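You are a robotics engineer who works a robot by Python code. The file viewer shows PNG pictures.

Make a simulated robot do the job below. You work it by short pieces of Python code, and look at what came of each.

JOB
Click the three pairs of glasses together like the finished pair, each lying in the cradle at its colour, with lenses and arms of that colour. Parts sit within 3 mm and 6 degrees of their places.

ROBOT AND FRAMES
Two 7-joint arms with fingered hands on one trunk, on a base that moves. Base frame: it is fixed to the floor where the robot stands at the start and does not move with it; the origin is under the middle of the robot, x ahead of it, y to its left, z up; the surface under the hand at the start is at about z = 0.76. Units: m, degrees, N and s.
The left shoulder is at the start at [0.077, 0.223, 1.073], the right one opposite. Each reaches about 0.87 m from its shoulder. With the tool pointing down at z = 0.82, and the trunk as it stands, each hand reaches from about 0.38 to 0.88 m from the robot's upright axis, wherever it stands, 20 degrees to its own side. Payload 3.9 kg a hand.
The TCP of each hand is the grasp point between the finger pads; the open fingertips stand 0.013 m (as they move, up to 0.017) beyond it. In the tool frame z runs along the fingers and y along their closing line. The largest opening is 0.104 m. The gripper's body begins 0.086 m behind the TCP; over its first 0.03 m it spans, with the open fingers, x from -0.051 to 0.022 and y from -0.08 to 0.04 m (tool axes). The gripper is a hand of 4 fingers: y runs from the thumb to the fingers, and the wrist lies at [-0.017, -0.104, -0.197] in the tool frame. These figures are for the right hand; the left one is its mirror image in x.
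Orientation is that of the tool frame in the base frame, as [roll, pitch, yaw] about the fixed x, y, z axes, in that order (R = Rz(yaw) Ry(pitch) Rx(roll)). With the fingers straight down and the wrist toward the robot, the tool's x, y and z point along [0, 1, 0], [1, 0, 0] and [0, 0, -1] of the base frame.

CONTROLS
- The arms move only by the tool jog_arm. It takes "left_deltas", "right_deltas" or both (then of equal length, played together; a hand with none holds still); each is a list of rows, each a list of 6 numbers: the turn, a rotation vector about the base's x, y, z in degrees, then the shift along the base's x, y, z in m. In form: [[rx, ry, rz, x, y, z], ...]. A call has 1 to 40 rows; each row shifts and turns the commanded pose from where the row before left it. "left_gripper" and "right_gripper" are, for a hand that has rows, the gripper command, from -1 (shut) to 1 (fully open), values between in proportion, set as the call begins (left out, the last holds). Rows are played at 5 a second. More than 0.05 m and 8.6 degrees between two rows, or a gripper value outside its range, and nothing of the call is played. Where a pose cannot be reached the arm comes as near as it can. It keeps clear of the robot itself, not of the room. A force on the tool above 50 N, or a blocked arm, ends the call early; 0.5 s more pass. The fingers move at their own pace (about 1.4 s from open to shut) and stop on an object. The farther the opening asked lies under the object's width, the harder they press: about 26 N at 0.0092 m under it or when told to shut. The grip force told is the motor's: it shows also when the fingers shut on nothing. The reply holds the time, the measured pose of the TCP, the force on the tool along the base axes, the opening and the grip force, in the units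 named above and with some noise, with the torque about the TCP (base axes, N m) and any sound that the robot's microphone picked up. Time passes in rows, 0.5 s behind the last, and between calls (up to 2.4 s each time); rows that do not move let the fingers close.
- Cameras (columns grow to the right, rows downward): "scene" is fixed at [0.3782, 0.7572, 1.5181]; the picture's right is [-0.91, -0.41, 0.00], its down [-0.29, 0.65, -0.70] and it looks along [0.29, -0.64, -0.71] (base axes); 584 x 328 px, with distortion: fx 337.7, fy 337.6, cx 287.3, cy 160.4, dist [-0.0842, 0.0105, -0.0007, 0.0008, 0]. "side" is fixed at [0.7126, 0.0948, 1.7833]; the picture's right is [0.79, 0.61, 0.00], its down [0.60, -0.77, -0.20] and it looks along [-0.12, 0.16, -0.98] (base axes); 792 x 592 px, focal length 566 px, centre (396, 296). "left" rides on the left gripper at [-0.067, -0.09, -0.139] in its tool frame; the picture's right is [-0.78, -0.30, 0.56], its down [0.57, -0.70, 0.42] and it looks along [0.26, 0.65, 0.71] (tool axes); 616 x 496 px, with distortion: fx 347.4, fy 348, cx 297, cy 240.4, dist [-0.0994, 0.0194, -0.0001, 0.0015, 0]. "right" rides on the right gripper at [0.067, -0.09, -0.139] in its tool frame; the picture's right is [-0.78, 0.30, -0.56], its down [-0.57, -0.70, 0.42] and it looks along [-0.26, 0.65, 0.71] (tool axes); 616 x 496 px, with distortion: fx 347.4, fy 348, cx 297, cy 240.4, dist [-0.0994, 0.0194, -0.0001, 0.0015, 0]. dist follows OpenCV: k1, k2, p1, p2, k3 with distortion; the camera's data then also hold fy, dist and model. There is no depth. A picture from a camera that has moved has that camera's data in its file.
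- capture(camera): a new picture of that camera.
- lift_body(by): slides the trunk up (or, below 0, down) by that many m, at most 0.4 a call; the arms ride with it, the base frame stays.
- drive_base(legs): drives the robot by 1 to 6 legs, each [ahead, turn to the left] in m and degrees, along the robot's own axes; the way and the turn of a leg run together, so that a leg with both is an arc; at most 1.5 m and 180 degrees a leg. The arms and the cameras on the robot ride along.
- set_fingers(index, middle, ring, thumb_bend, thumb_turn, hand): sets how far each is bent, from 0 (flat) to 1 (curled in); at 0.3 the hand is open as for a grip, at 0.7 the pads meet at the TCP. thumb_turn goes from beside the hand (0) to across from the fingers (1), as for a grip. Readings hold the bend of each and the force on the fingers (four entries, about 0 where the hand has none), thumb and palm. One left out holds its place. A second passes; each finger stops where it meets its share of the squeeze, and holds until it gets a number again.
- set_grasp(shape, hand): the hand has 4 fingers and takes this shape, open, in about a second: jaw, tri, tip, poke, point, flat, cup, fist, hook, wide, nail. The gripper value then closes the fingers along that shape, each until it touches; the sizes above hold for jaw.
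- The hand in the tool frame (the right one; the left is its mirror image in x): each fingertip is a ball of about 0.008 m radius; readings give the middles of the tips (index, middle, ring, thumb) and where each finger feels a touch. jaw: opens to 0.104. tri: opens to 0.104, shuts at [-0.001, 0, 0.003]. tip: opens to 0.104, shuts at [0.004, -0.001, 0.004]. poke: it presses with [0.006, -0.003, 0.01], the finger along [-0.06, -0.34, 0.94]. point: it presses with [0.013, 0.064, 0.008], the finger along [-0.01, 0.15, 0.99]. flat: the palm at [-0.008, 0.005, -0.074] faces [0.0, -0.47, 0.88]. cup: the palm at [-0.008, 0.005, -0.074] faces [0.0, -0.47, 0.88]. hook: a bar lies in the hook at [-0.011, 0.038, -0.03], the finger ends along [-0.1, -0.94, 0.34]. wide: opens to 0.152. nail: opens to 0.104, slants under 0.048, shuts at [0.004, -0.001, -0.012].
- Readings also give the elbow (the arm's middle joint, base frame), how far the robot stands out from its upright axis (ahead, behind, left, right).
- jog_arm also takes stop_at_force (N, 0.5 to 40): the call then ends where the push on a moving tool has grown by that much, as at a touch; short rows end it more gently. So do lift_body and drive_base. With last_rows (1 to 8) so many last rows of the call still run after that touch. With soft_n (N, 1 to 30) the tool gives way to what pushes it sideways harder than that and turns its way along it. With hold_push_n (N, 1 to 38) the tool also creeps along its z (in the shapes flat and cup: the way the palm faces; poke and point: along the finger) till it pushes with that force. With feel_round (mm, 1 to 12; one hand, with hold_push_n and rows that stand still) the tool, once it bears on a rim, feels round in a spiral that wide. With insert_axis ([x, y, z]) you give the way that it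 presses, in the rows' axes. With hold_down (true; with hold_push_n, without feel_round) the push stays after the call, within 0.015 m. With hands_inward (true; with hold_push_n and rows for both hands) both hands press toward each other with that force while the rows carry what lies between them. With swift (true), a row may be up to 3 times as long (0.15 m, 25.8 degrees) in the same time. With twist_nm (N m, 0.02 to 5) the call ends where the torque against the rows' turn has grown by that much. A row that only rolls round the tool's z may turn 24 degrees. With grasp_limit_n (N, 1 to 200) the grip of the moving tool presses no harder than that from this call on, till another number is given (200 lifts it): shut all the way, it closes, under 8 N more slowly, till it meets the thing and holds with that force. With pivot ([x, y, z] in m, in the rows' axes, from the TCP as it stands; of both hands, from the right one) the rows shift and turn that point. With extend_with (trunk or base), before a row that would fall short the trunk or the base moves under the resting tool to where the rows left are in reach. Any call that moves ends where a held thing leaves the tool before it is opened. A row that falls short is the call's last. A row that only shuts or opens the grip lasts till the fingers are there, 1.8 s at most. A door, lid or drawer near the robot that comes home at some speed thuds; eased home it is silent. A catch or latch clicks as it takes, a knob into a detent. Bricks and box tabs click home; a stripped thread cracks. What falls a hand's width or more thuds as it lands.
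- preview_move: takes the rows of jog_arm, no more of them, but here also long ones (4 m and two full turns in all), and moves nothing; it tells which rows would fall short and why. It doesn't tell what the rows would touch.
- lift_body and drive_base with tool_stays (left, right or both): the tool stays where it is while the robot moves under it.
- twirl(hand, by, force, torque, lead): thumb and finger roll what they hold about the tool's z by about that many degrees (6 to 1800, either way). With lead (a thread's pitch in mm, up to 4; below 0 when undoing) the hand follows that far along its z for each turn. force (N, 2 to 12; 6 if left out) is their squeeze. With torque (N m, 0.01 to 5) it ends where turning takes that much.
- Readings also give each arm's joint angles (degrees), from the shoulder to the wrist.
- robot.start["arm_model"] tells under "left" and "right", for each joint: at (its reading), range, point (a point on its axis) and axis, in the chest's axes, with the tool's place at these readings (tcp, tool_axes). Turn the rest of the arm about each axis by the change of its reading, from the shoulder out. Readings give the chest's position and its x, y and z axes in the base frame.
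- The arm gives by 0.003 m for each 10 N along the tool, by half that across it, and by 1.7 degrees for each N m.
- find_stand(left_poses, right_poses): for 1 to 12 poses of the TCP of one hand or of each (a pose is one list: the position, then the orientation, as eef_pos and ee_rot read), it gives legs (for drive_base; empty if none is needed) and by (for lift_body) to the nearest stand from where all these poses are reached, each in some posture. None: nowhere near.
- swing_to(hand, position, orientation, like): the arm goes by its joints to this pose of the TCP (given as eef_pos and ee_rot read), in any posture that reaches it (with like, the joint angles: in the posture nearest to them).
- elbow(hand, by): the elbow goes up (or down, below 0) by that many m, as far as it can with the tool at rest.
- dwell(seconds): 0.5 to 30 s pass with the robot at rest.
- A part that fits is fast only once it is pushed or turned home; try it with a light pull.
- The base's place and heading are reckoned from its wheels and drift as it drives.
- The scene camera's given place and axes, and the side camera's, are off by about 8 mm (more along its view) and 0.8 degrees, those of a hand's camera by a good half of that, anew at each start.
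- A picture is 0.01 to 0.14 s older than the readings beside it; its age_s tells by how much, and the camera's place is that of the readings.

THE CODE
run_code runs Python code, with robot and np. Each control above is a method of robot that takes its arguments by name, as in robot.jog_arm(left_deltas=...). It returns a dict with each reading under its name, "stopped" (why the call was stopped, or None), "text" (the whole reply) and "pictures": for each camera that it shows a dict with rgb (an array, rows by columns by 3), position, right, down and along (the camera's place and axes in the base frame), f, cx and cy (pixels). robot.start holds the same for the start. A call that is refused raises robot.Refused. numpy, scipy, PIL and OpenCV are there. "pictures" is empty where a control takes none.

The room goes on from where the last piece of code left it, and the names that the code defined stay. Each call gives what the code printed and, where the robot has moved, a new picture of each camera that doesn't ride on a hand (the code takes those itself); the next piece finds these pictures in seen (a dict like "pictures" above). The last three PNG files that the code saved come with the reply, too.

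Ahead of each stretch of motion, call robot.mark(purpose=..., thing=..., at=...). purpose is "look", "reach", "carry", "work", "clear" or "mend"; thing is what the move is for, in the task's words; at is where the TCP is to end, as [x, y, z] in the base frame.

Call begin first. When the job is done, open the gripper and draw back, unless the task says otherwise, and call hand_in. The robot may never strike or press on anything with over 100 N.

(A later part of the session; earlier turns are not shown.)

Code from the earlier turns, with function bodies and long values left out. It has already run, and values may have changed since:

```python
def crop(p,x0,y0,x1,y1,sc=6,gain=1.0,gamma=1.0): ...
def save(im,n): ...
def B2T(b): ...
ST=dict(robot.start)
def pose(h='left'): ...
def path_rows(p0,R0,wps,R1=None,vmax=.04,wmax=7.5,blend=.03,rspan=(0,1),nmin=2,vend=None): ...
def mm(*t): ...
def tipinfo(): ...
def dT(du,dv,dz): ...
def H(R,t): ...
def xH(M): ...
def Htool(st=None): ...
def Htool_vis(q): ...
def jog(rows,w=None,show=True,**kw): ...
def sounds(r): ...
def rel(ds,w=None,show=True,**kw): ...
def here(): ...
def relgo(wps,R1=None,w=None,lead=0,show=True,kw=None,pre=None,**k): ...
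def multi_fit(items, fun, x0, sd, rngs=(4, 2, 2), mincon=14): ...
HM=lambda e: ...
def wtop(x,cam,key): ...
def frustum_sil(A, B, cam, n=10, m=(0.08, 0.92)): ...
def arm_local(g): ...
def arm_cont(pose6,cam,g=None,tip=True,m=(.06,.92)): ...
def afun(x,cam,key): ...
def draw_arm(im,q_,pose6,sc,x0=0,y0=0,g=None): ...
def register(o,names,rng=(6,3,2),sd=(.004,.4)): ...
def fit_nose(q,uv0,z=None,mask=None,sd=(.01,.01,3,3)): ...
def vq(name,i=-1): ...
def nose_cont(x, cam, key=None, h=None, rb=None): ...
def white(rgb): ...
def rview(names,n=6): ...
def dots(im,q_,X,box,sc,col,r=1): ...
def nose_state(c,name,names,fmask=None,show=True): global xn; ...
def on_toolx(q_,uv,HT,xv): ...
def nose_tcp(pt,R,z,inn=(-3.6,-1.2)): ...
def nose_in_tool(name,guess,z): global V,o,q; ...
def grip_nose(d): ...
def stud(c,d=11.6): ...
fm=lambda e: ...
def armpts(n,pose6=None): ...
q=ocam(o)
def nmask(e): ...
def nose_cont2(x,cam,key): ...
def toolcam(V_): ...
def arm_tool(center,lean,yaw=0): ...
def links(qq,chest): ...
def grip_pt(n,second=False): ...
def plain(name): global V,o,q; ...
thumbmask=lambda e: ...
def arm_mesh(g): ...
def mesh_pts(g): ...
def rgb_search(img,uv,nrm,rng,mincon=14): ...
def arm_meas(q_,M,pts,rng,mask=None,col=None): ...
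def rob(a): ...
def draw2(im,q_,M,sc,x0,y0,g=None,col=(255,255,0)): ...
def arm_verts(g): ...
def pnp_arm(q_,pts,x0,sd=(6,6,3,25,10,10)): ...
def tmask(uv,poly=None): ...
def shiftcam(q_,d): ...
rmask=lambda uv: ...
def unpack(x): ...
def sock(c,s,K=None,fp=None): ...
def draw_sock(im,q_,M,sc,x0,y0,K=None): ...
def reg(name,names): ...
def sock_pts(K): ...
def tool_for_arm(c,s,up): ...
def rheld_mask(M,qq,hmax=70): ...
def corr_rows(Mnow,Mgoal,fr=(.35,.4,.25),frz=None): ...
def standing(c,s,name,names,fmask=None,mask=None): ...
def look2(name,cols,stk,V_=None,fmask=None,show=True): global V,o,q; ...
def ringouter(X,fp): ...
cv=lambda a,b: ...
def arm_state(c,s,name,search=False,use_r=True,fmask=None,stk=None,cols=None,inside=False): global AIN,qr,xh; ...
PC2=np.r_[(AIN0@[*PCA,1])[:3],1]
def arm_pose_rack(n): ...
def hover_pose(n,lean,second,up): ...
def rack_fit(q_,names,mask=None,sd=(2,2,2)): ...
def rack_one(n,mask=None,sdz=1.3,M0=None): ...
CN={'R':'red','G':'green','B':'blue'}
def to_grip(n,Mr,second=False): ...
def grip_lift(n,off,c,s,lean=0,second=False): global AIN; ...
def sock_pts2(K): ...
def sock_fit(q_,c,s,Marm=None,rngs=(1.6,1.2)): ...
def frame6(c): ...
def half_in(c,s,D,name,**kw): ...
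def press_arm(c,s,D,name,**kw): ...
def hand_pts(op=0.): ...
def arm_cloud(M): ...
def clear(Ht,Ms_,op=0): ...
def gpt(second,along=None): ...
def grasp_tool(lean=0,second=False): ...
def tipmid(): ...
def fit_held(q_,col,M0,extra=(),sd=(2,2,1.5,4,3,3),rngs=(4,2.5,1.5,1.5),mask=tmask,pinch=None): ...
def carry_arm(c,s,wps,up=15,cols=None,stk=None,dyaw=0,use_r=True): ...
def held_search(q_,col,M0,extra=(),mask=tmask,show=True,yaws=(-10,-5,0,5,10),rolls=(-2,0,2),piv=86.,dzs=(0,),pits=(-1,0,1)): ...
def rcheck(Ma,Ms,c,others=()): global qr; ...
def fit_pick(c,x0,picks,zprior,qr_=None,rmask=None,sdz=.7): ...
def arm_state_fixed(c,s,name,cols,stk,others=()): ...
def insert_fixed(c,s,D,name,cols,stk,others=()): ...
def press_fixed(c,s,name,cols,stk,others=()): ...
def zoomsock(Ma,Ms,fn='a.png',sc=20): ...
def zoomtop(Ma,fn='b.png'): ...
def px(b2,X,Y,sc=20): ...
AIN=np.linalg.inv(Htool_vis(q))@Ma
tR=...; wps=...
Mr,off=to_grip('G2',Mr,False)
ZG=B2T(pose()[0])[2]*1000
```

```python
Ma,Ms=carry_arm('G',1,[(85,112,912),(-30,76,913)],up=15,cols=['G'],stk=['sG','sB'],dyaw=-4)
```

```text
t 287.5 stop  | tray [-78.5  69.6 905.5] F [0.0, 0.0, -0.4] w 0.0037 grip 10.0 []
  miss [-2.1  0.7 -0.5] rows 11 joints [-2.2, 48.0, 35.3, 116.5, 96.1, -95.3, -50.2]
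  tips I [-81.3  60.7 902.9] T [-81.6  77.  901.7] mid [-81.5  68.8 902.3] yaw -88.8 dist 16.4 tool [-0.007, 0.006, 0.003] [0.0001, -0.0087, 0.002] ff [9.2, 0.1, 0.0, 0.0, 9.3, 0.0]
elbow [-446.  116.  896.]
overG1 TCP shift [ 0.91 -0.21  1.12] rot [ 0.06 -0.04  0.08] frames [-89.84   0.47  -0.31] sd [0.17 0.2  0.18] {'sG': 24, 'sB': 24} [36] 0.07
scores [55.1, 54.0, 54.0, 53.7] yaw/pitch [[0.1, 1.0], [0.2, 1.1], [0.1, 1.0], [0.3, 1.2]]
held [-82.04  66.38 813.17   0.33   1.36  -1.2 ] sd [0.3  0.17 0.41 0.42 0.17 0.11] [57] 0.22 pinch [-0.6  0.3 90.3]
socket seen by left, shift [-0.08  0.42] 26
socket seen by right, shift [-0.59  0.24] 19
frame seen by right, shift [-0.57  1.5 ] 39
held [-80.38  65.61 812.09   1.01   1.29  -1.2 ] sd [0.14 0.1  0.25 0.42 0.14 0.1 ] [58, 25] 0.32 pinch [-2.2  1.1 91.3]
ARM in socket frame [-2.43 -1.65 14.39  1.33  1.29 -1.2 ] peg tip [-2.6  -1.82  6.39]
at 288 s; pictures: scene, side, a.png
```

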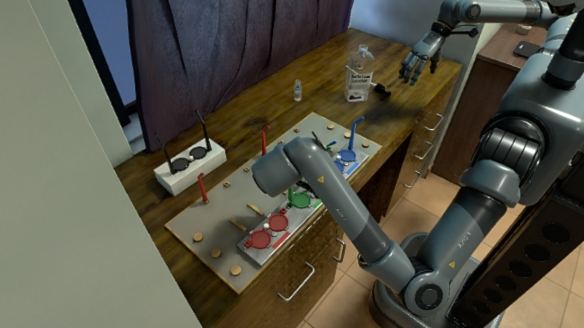

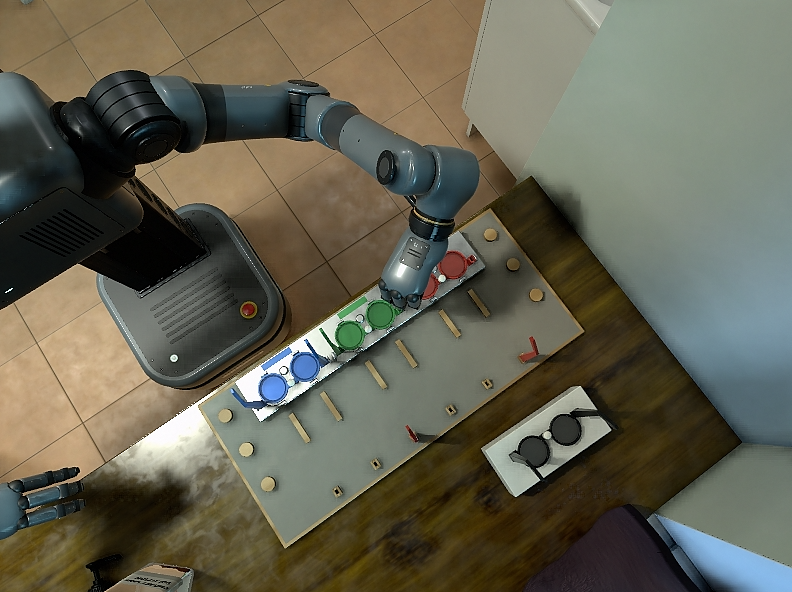

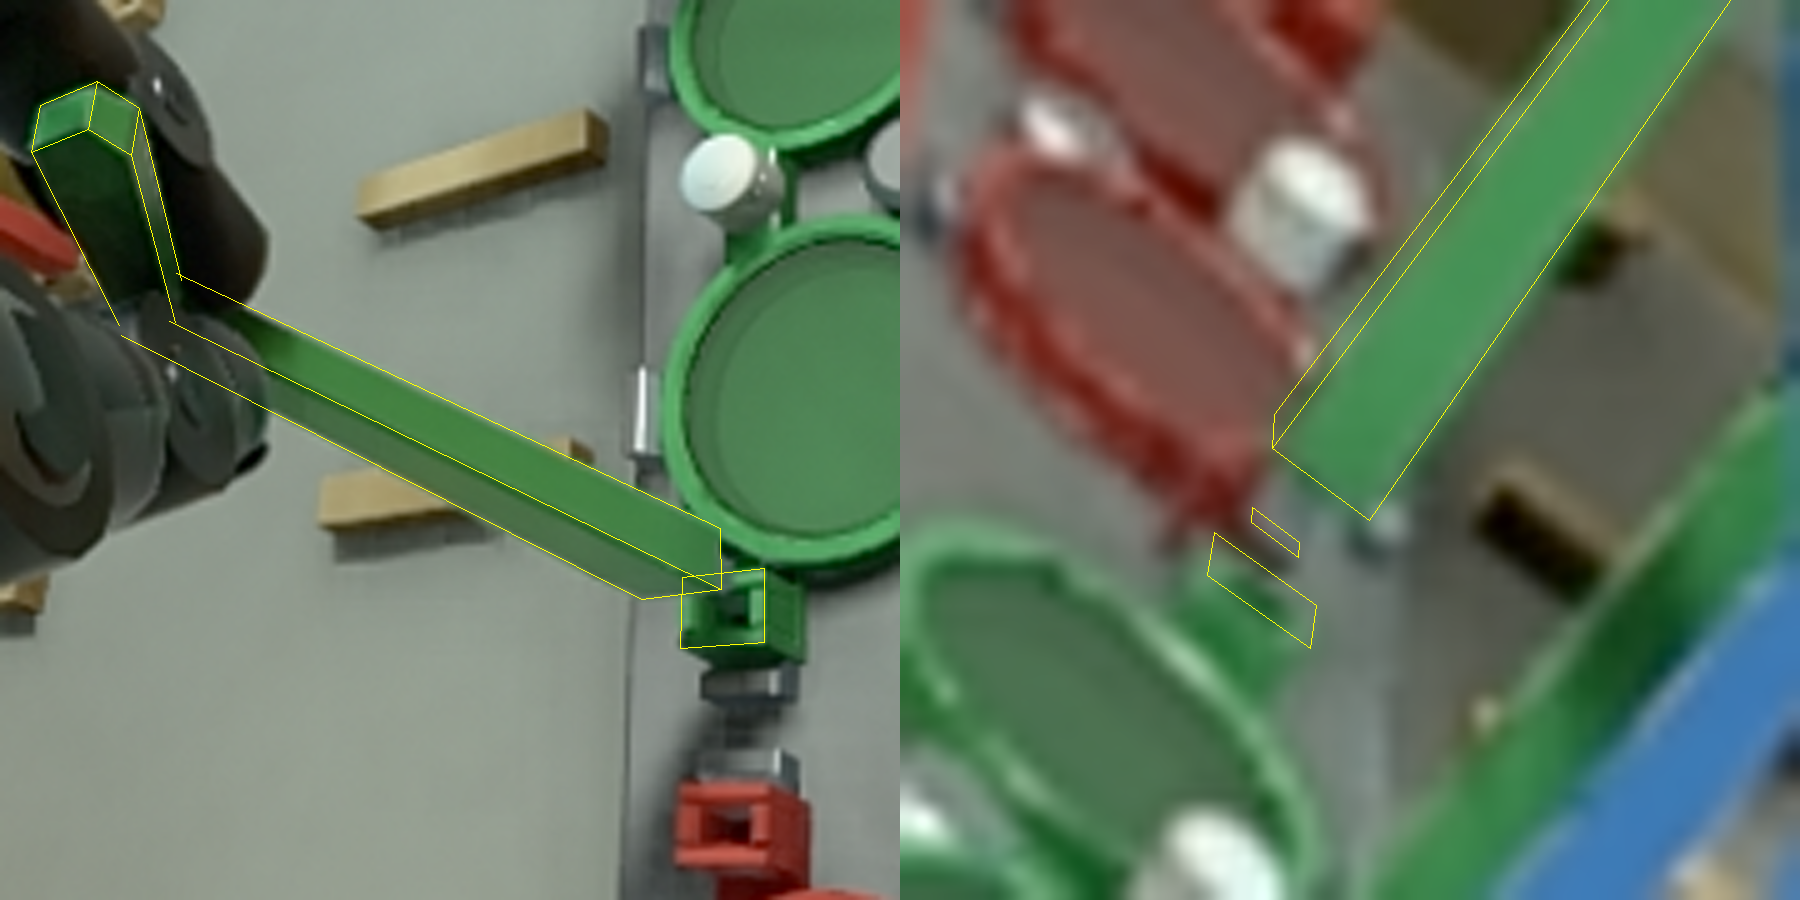

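```python
print(np.round(xH(Htool_vis(q)@AIN),2))
rows,d=corr_rows(Ma,Ms@H(np.eye(3),[0,0,10.3]))
robot.mark(purpose='carry',thing='green arm',at=(pose()[0]+dT(*d)).tolist())
r=jog(rows); tipinfo()
Ma,Ms=arm_state_fixed('G',1,'G1b',['G'],['sG','sB'])
```

```text
[-80.38  65.61 812.09   1.01   1.29  -1.2 ]
corr [ 0.39 -0.4  -3.99] [ 1.21 -1.28 -1.34]
t 288.5 stop  | tray [-74.6  69.1 901.1] F [-0.9, 0.2, -0.8] w 0.0037 grip 10.3 []
  tips I [-77.6  60.3 898.2] T [-78.6  76.4 897.4] mid [-78.1  68.4 897.8] yaw -86.5 dist 16.1 tool [-0.007, 0.006, 0.003] [-0.001, -0.0089, 0.0017] ff [9.3, 0.1, 0.0, 0.0, 9.3, 0.1]
G1b TCP shift [-1.43 -0.28  1.26] rot [ 0.14  0.02 -0.04] frames [-89.95   0.55  -0.3 ] sd [0.17 0.2  0.18] {'sG': 24, 'sB': 24} [34] 0.07
socket shift [-0.03  0.33] 25
ARM in socket frame [ 1.03 -0.16 10.02 -0.4   0.14 -0.01] peg tip [ 1.01 -0.16  2.02]
at 289 s; pictures: scene, side, a.png, b.png
```

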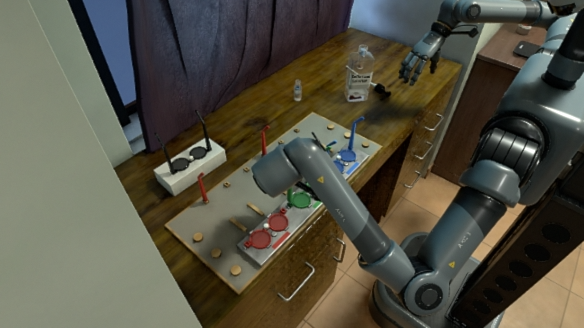

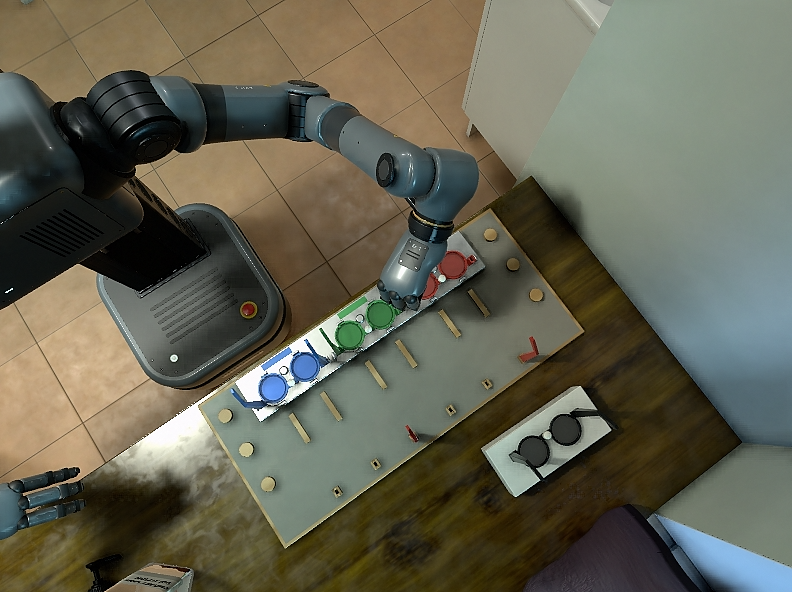

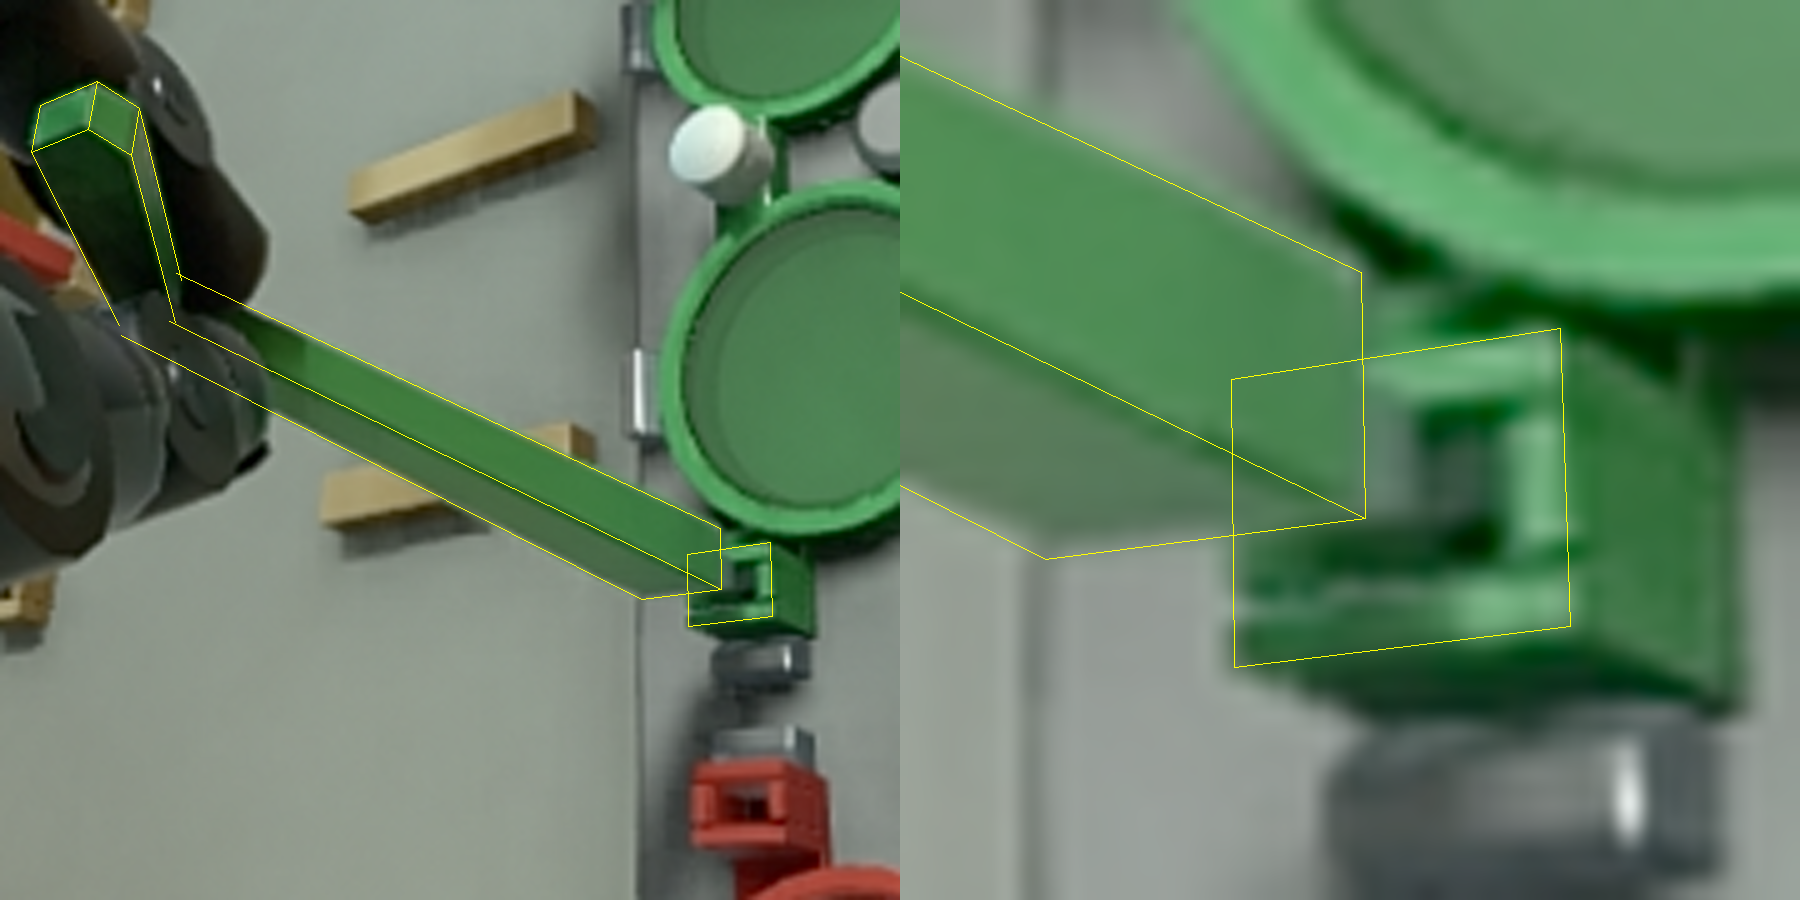

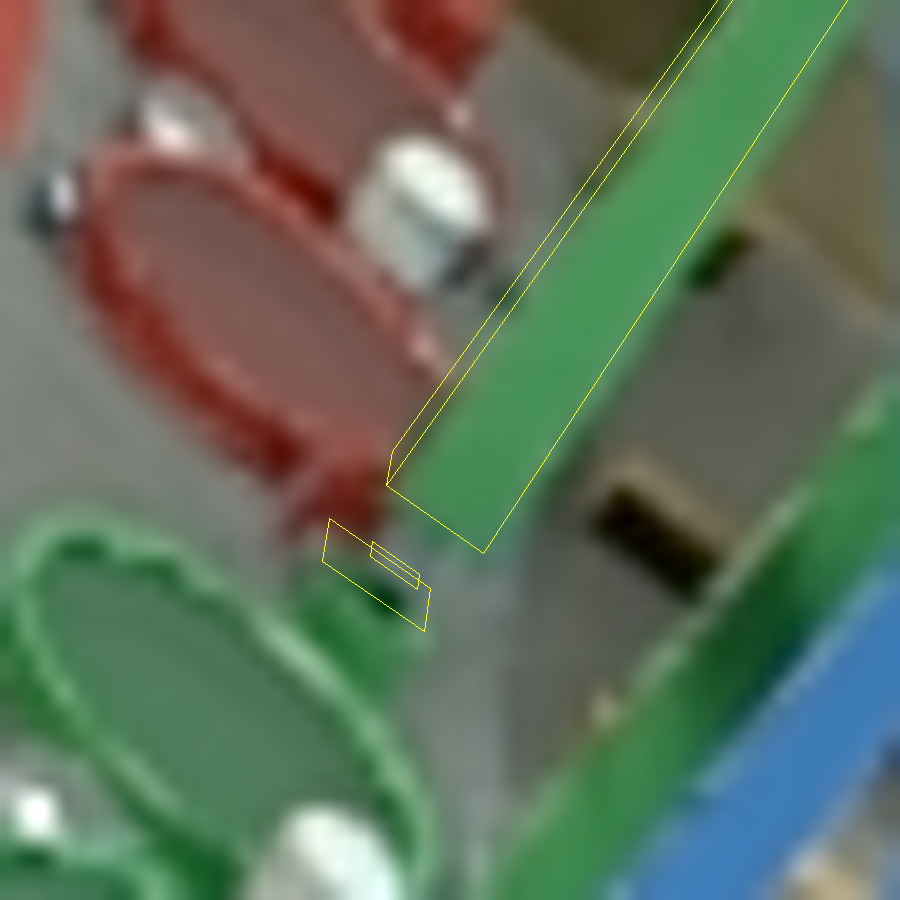

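```python
Ma,Ms=arm_state('G',1,'G1c',search=True,cols=['G'],stk=['sG','sB'])
b2=zoomsock(Ma,Ms,'b.png')
```

```text
G1c TCP shift [-1.37 -0.3   1.19] rot [ 0.14  0.02 -0.04] frames [-89.96   0.56  -0.28] sd [0.16 0.2  0.17] {'sG': 24, 'sB': 24} [35] 0.07
scores [58.2, 58.1, 57.2, 57.0] yaw/pitch [[-2.7, -0.4], [-2.8, -0.4], [-0.9, 0.0], [-1.0, 0.0]]
held [-78.12  67.29 808.82  -1.05  -0.01  -0.28] sd [0.3  0.17 0.4  0.43 0.16 0.11] [58] 0.24 pinch [-1.3  0.3 90.2]
socket seen by left, shift [0.01 0.31] 26
socket seen by right, shift [-0.63  0.5 ] 15
frame seen by right, shift [-0.48  1.31] 39
held [-76.96  66.68 807.48  -0.12   0.25  -0.19] sd [0.15 0.1  0.23 0.41 0.13 0.1 ] [57, 21] 0.27 pinch [-2.9  1.1 91.5]
ARM in socket frame [ 1.06 -0.55  9.78  0.16  0.25 -0.19] peg tip [ 1.03 -0.58  1.78]
at 289 s; pictures: a.png, b.png
```

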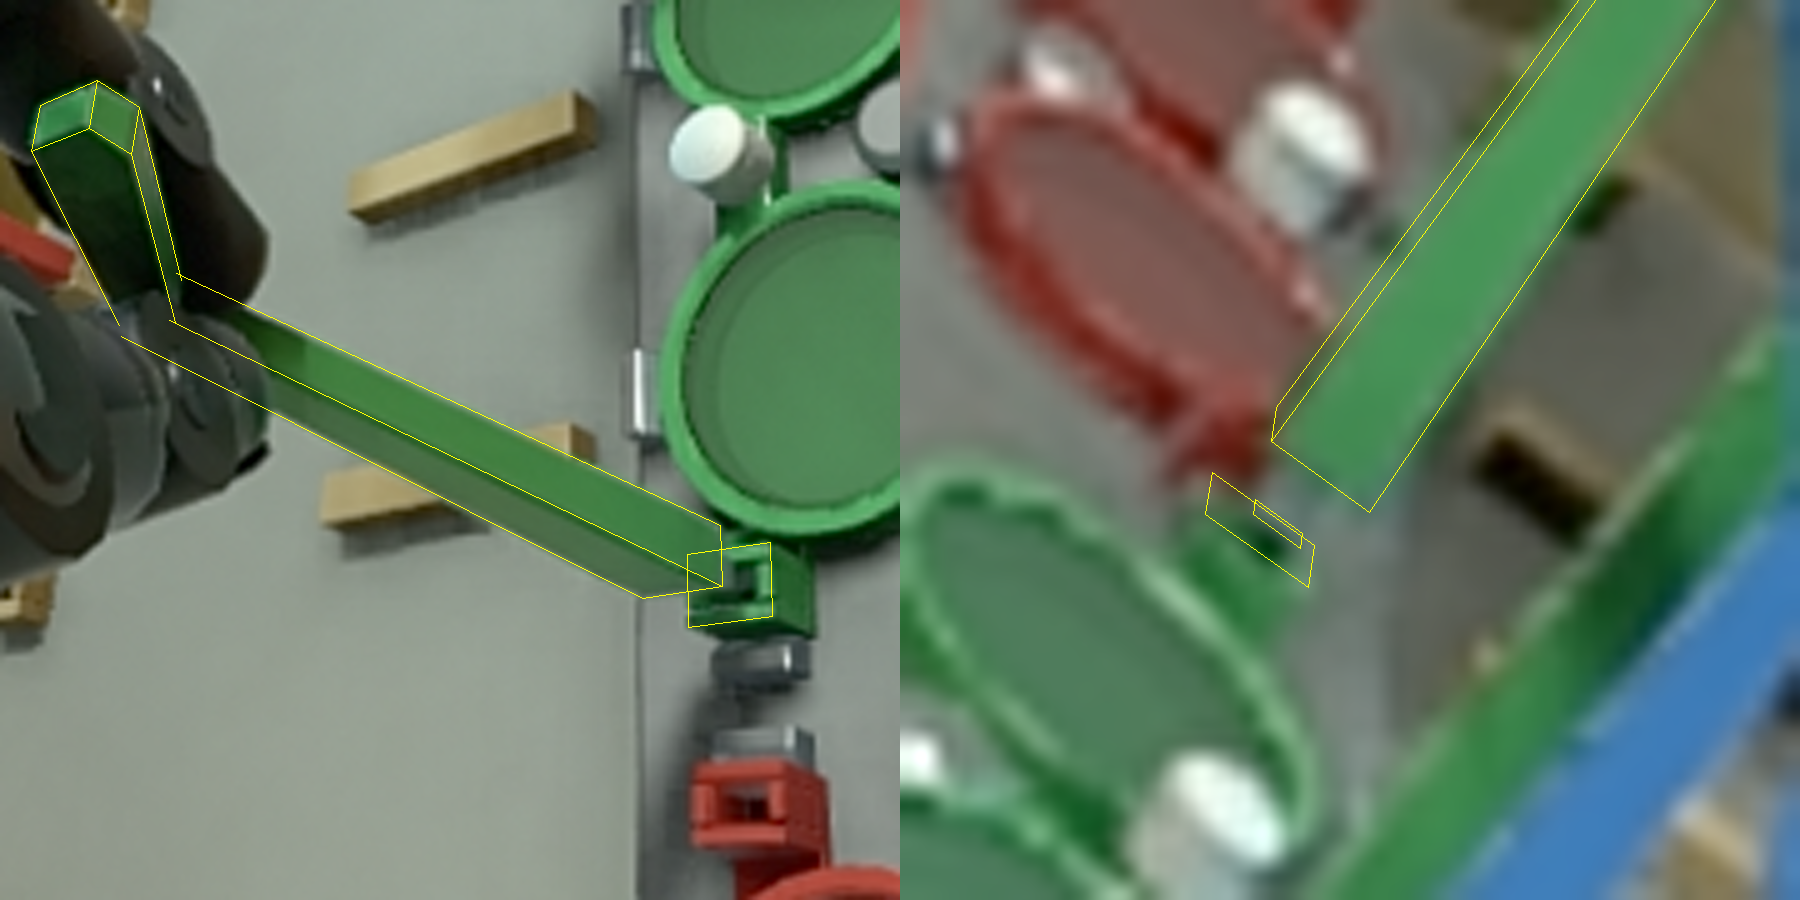

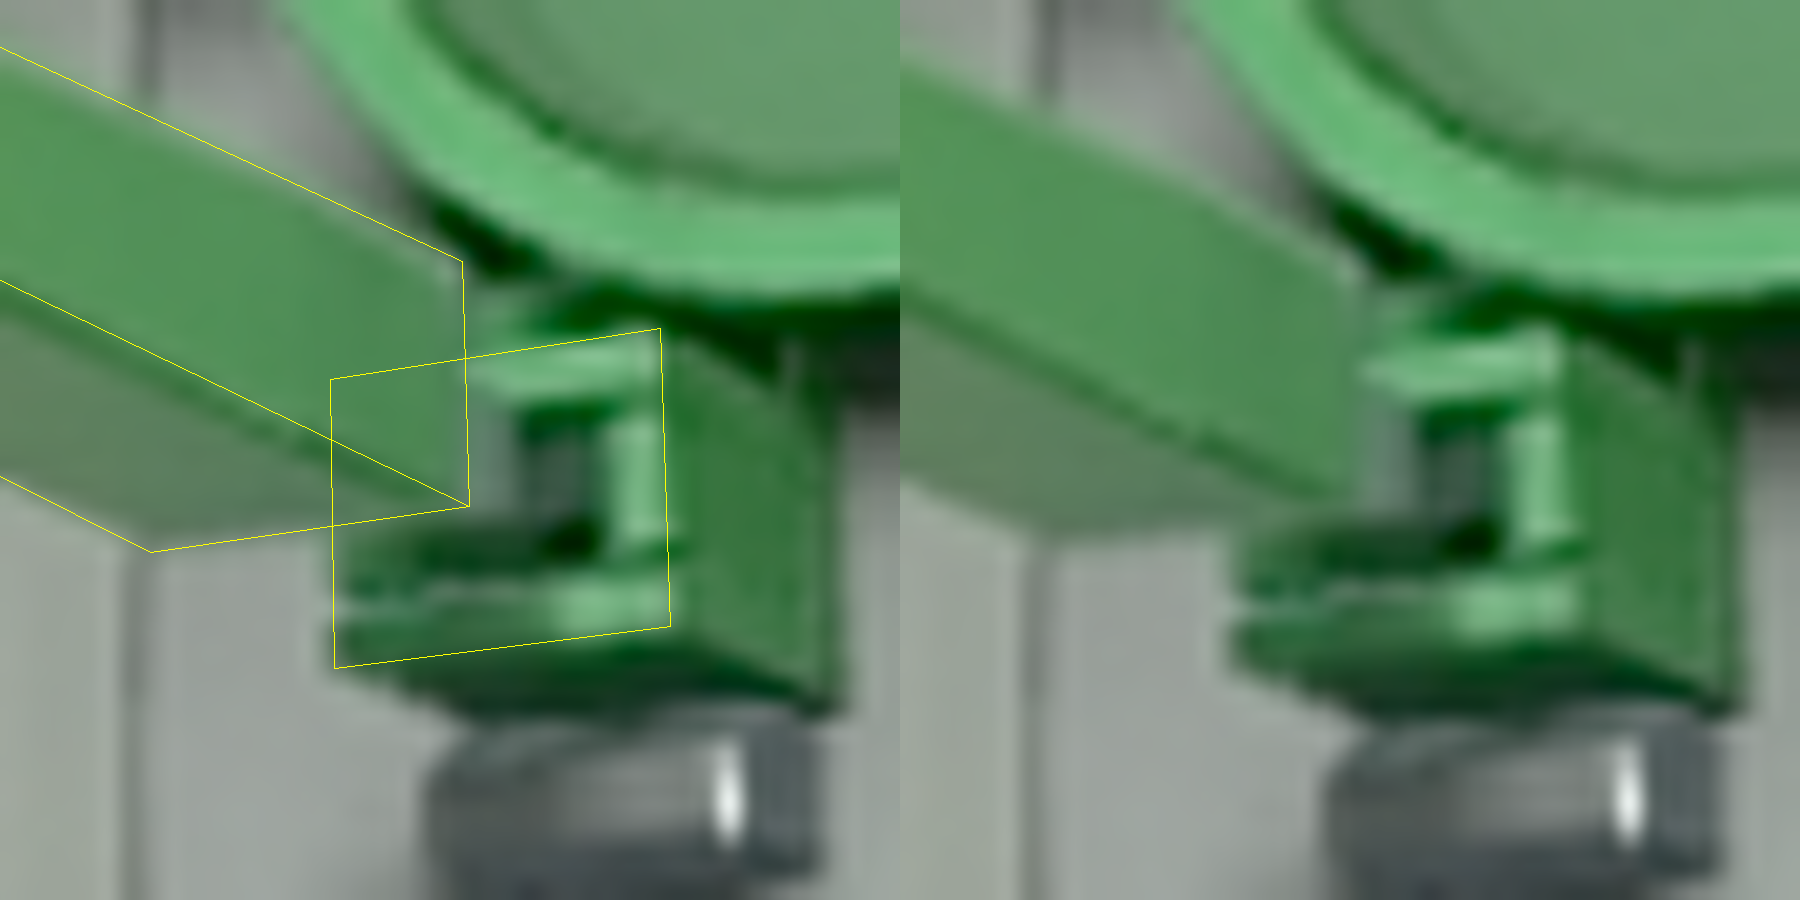

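```python
D=np.linalg.inv(Ms)@Ma; D[1,3]+=.15
r,D,same=insert_fixed('G',1,D,'G1d',['G'],['sG','sB'])
print(same,r['stopped'])
if same and not r['stopped']:
    r=press_fixed('G',1,'G1e',['G'],['sG','sB'])
```

```text
t 289.6 stop  | tray [-77.8  69.4 895.7] F [0.0, 0.1, -0.1] w 0.0037 grip 9.3 []
  tips I [-80.8  60.6 892.8] T [-81.8  76.7 892. ] mid [-81.3  68.6 892.4] yaw -86.6 dist 16.1 tool [-0.007, 0.006, 0.003] [-0.001, -0.0089, 0.0017] ff [9.3, 0.0, 0.1, 0.0, 9.4, 0.1]
G1d TCP shift [ 0.03 -1.38  0.86] rot [ 0.1  -0.03 -0.02] frames [-89.92   0.55  -0.31] sd [0.17 0.19 0.18] {'sG': 24, 'sB': 24} [38] 0.07
socket shift [-0.06  0.37] 19
ARM in socket frame [-0.75 -1.58  4.06  0.22  0.24 -0.3 ] peg tip [-0.78 -1.62 -3.94]
True None
t 291.6 stop stopped in row 7 (left hand): the force on the tool changed by as much | tray [-77.9  67.7 891.1] F [0.4, -0.1, 1.4] w 0.004 grip 10.1 ['heard: snap']
  tips I [-80.9  58.9 888.2] T [-81.3  74.8 887.8] mid [-81.1  66.8 888. ] yaw -88.6 dist 15.9 tool [-0.007, 0.006, 0.003] [-0.0005, -0.0084, 0.0015] ff [9.0, 0.0, 0.0, 0.0, 9.2, 0.0]
G1e TCP shift [0.55 0.46 0.67] rot [ 0.08 -0.02 -0.03] frames [-89.91   0.37  -0.21] sd [0.17 0.2  0.18] {'sG': 24, 'sB': 24} [37] 0.09
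socket shift [-0.2   0.33] 15
ARM in socket frame [ 0.01 -1.17 -0.73  0.13  0.17 -0.25] peg tip [-0.01 -1.2  -8.73]
at 292 s; pictures: scene, side, a.png, b.png
```

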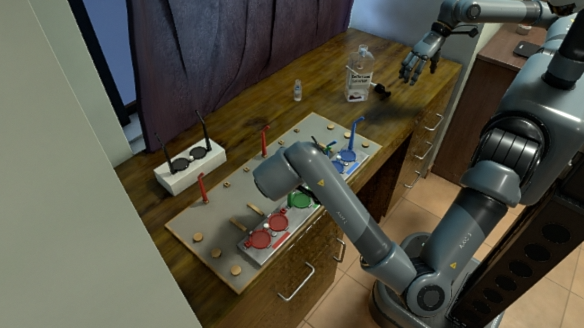

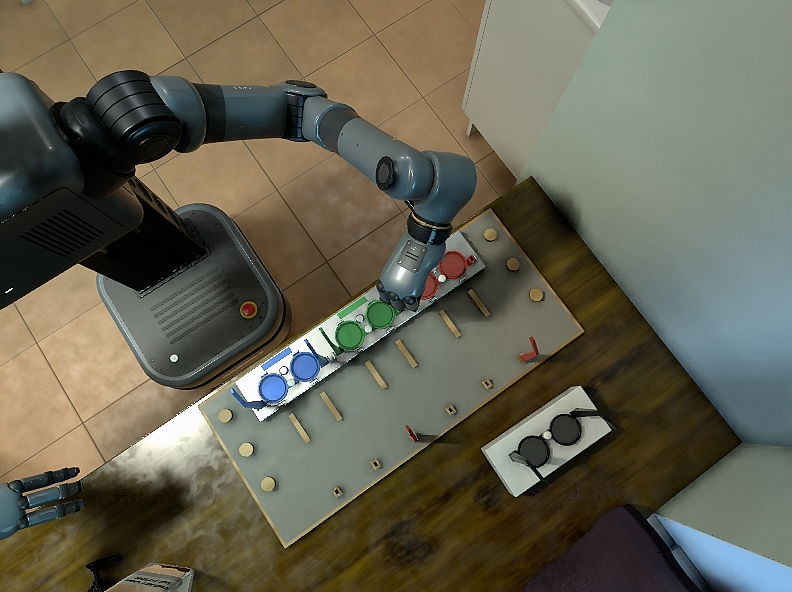

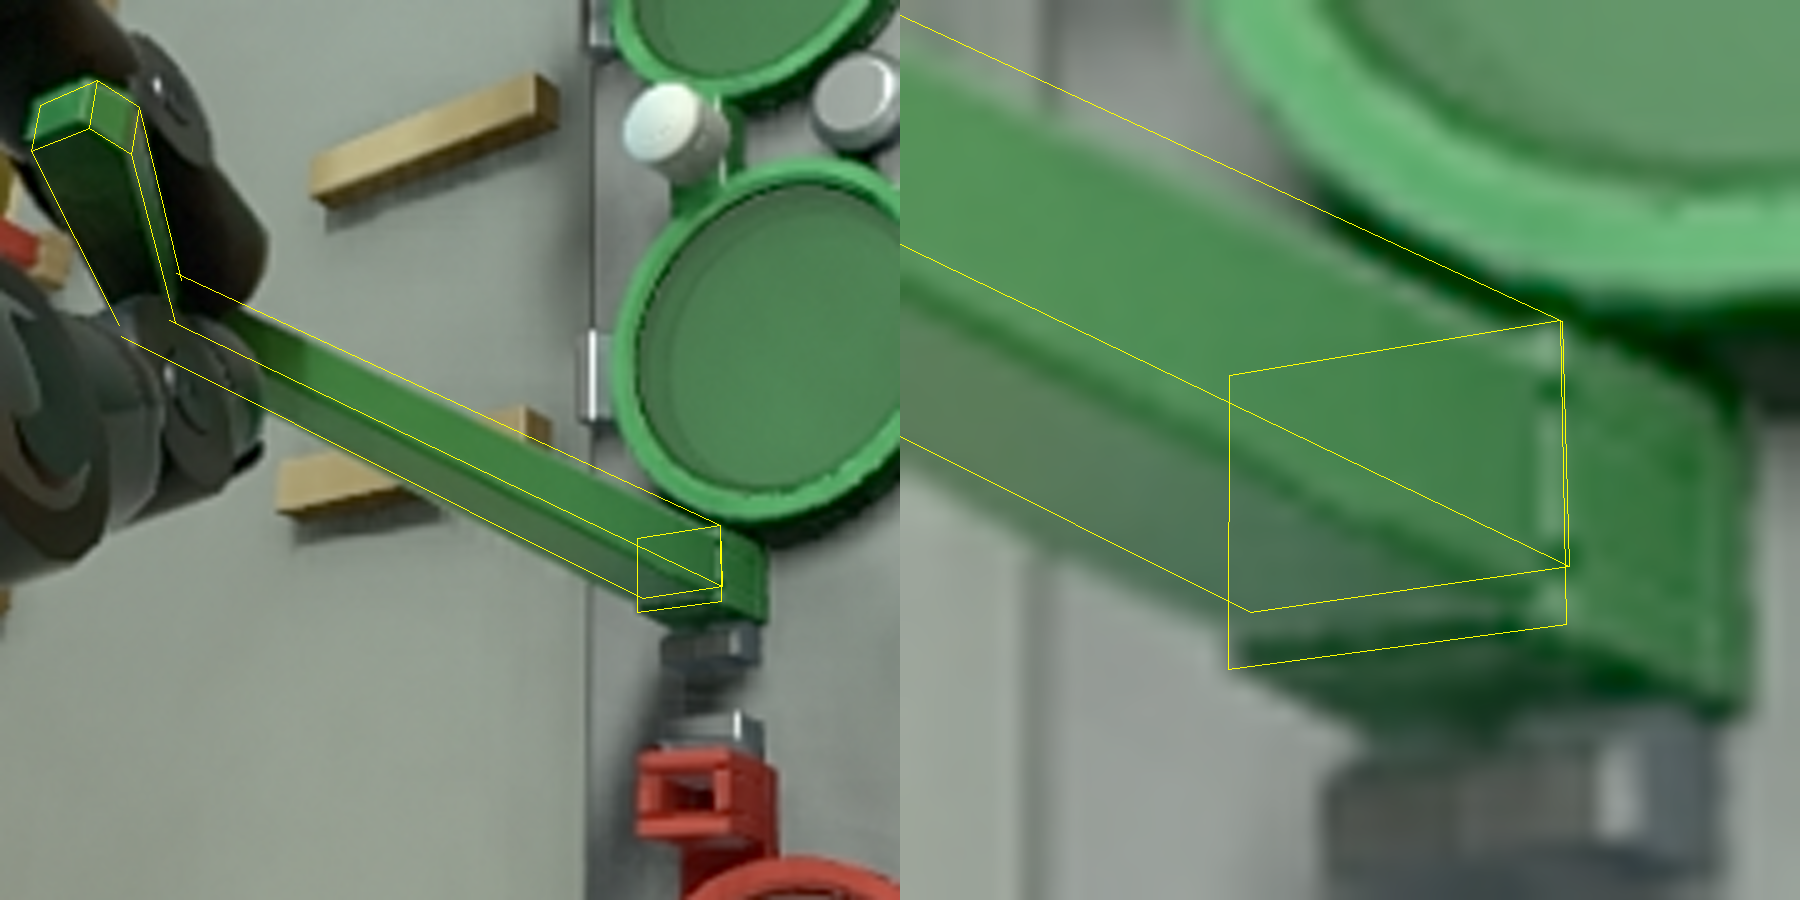

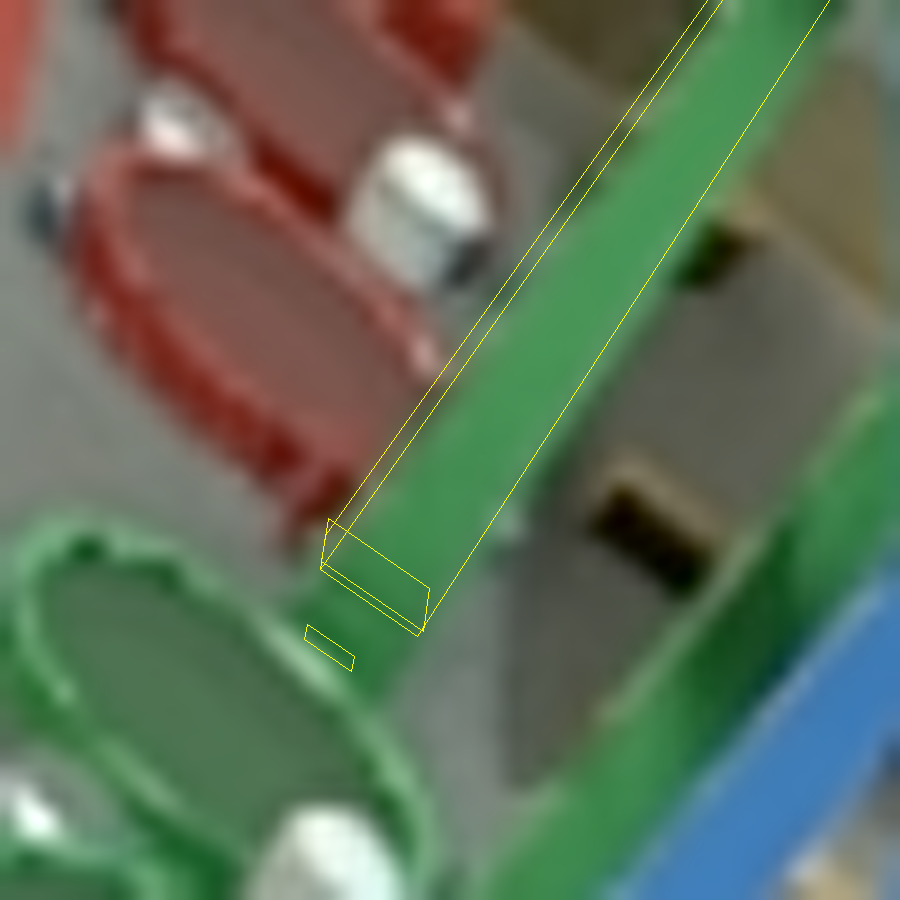

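```python
robot.mark(purpose='clear',thing='green arm',at=(pose()[0]+dT(19,0,15)).tolist())
r=rel([(0,0,0)],w=0,grasp_limit_n=3); s1=sounds(r)
r=rel([(0,0,0),(0,0,1),(5,0,4),(14,0,10)],w=.02); print(s1,sounds(r))
look2('leftG1',['G'],['sG','sB'])
box=np.array([270,220,450,400]); im=crop(q,*box,5.5,gamma=.6); draw2(im,q,sock('G',1),5.5,*box[:2]); save(im,'a.png')
PIVZ=107; YOFF=1.2
tp,tR=hover_pose('R4',-8,True,26); print(np.round(B2T(tp)*1000))
p,R=here(); wps=[mm(-25,58,925),mm(70,-15,940),tp+dT(0,0,16),tp]
rows=path_rows(p,R,wps,tR,vmax=.035,blend=.03)
pv=robot.preview_move(left_deltas=[list(map(float,a)) for a in rows]); print(len(rows),pv['text'][:400])
```

```text
t 292.3 stop  | tray [-77.8  67.8 891.4] F [1.6, 0.6, 3.8] w 0.0018 grip 3.9 []
t 294.6 stop  | tray [-57.9  69.1 905.6] F [-0.1, 0.8, 0.6] w 0.0195 grip 0.1 []
[] []
leftG1 TCP shift [ 0.21 -0.22  0.83] rot [ 0.13 -0.    0.04] frames [-89.95   0.46  -0.09] sd [0.15 0.19 0.16] {'sG': 24, 'sB': 24} [37] 0.08
[110. -39. 919.]
9 every row is in reach
left fingertips at the last pose, as now bent (base frame): [[0.754, 0.066, 0.916], [0.775, 0.095, 0.961], [0.794, 0.103, 0.966], [0.754, 0.102, 0.914]]
at 295 s; pictures: scene, side, a.png
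```

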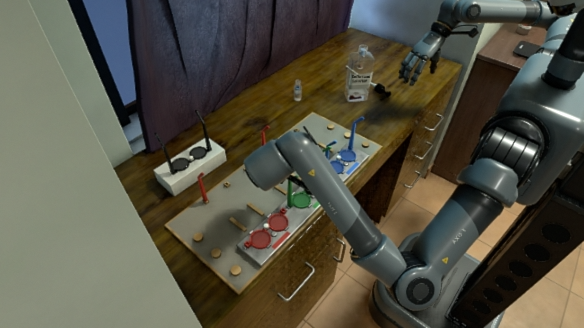

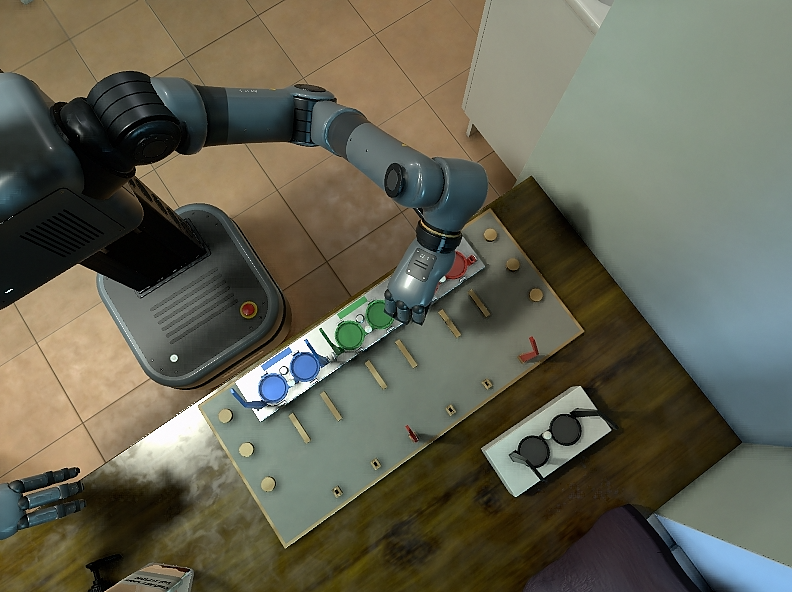

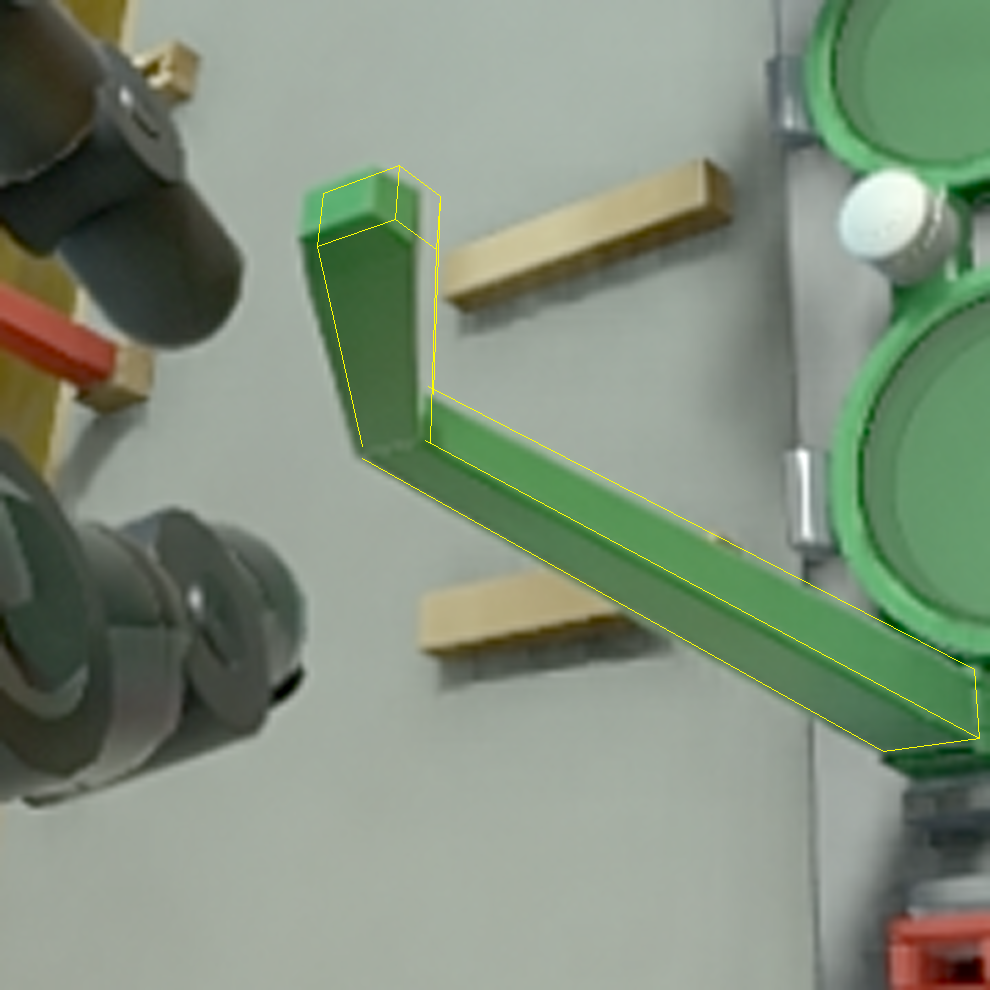

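```python
robot.mark(purpose='reach',thing='red arm',at=(tp+dT(0,0,-28)).tolist())
r=relgo(wps,tR,vmax=.035,blend=.03,kw=dict(grasp_limit_n=10)); print('elbow',np.round(B2T(ST['left_elbow'])*1000))
plain('overR4'); Mr=rack_one('R4')
```

```text
t 296.7 stop  | tray [108.7 -37.3 917.6] F [-0.1, -0.7, 0.3] w 0.0195 grip 0.0 []
  miss [-0.9  2.  -1.1] rows 9 joints [48.1, 47.5, -8.2, 73.9, 86.0, -95.9, -36.5]
elbow [-238.   65.  983.]
R4 [119.34 -39.32 777.94   1.83   0.16   0.45] shift [ 2.11  1.12 -0.72] score 41.7 49 0.15
at 297 s; pictures: scene, side, a.png
```

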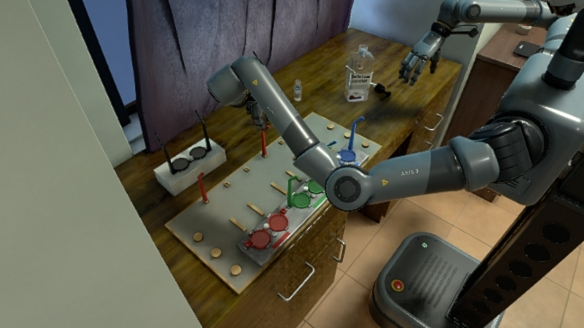

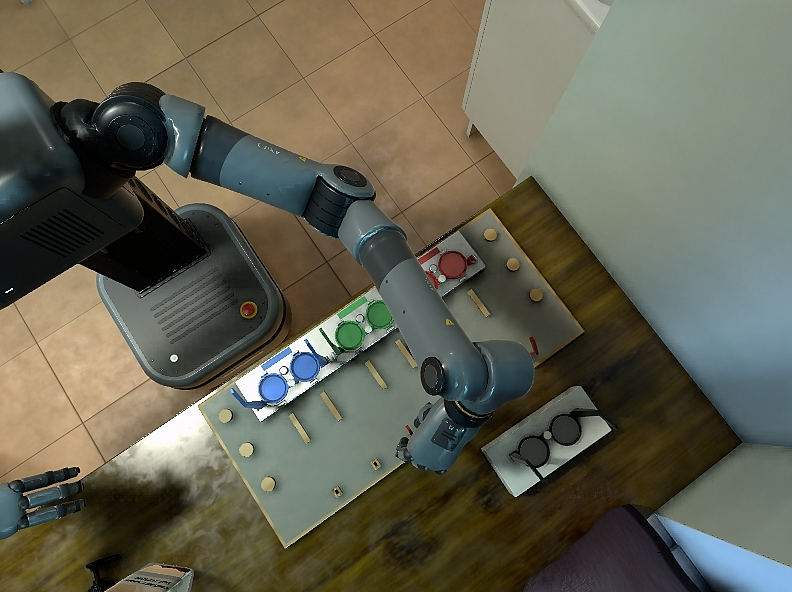

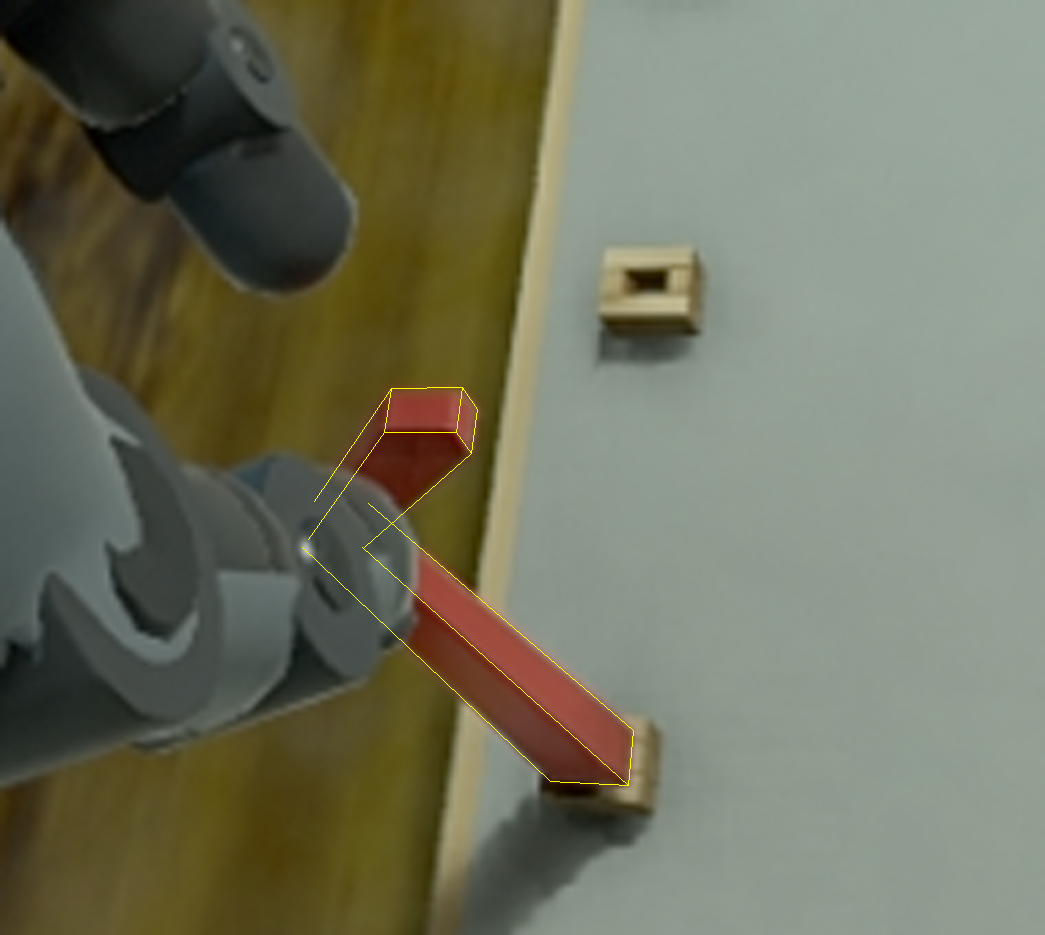

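```python
def to_grip2(n,Mr,second=False,dz=0):
    off=(Mr@gpt(second))[:3]-(Htool()@PC2)[:3]; off[2]+=dz; print('to grip',np.round(off,1))
    robot.mark(purpose='reach',thing=CN[n[0]]+' arm',at=(pose()[0]+dT(*off)).tolist())
    fr=np.array([.12,.24,.28,.22,.14]); fl=np.array([.5,.5,0,0,0])
    r=rel([(off[0]*a,off[1]*a,off[2]*b) for a,b in zip(fl,fr)])
    plain('at'+n); Mr=rack_one(n); off=(Mr@gpt(second))[:3]-(Htool()@PC2)[:3]; print('grip point - pinch',np.round(off,2)); return Mr,off
Mr,off=to_grip2('R4',Mr,True,-1.5)
```

```text
to grip [  2.7  -2.2 -27. ]
t 298.1 stop  | tray [111.9 -41.2 890.9] F [-0.2, -0.1, 1.2] w 0.0195 grip 0.0 []
R4 [121.35 -39.49 777.15   2.03   0.37   0.55] shift [ 4.12  0.95 -1.51] score 34.5 45 0.18
grip point - pinch [1.98 1.26 0.46]
at 298 s; pictures: scene, side, a.png
```

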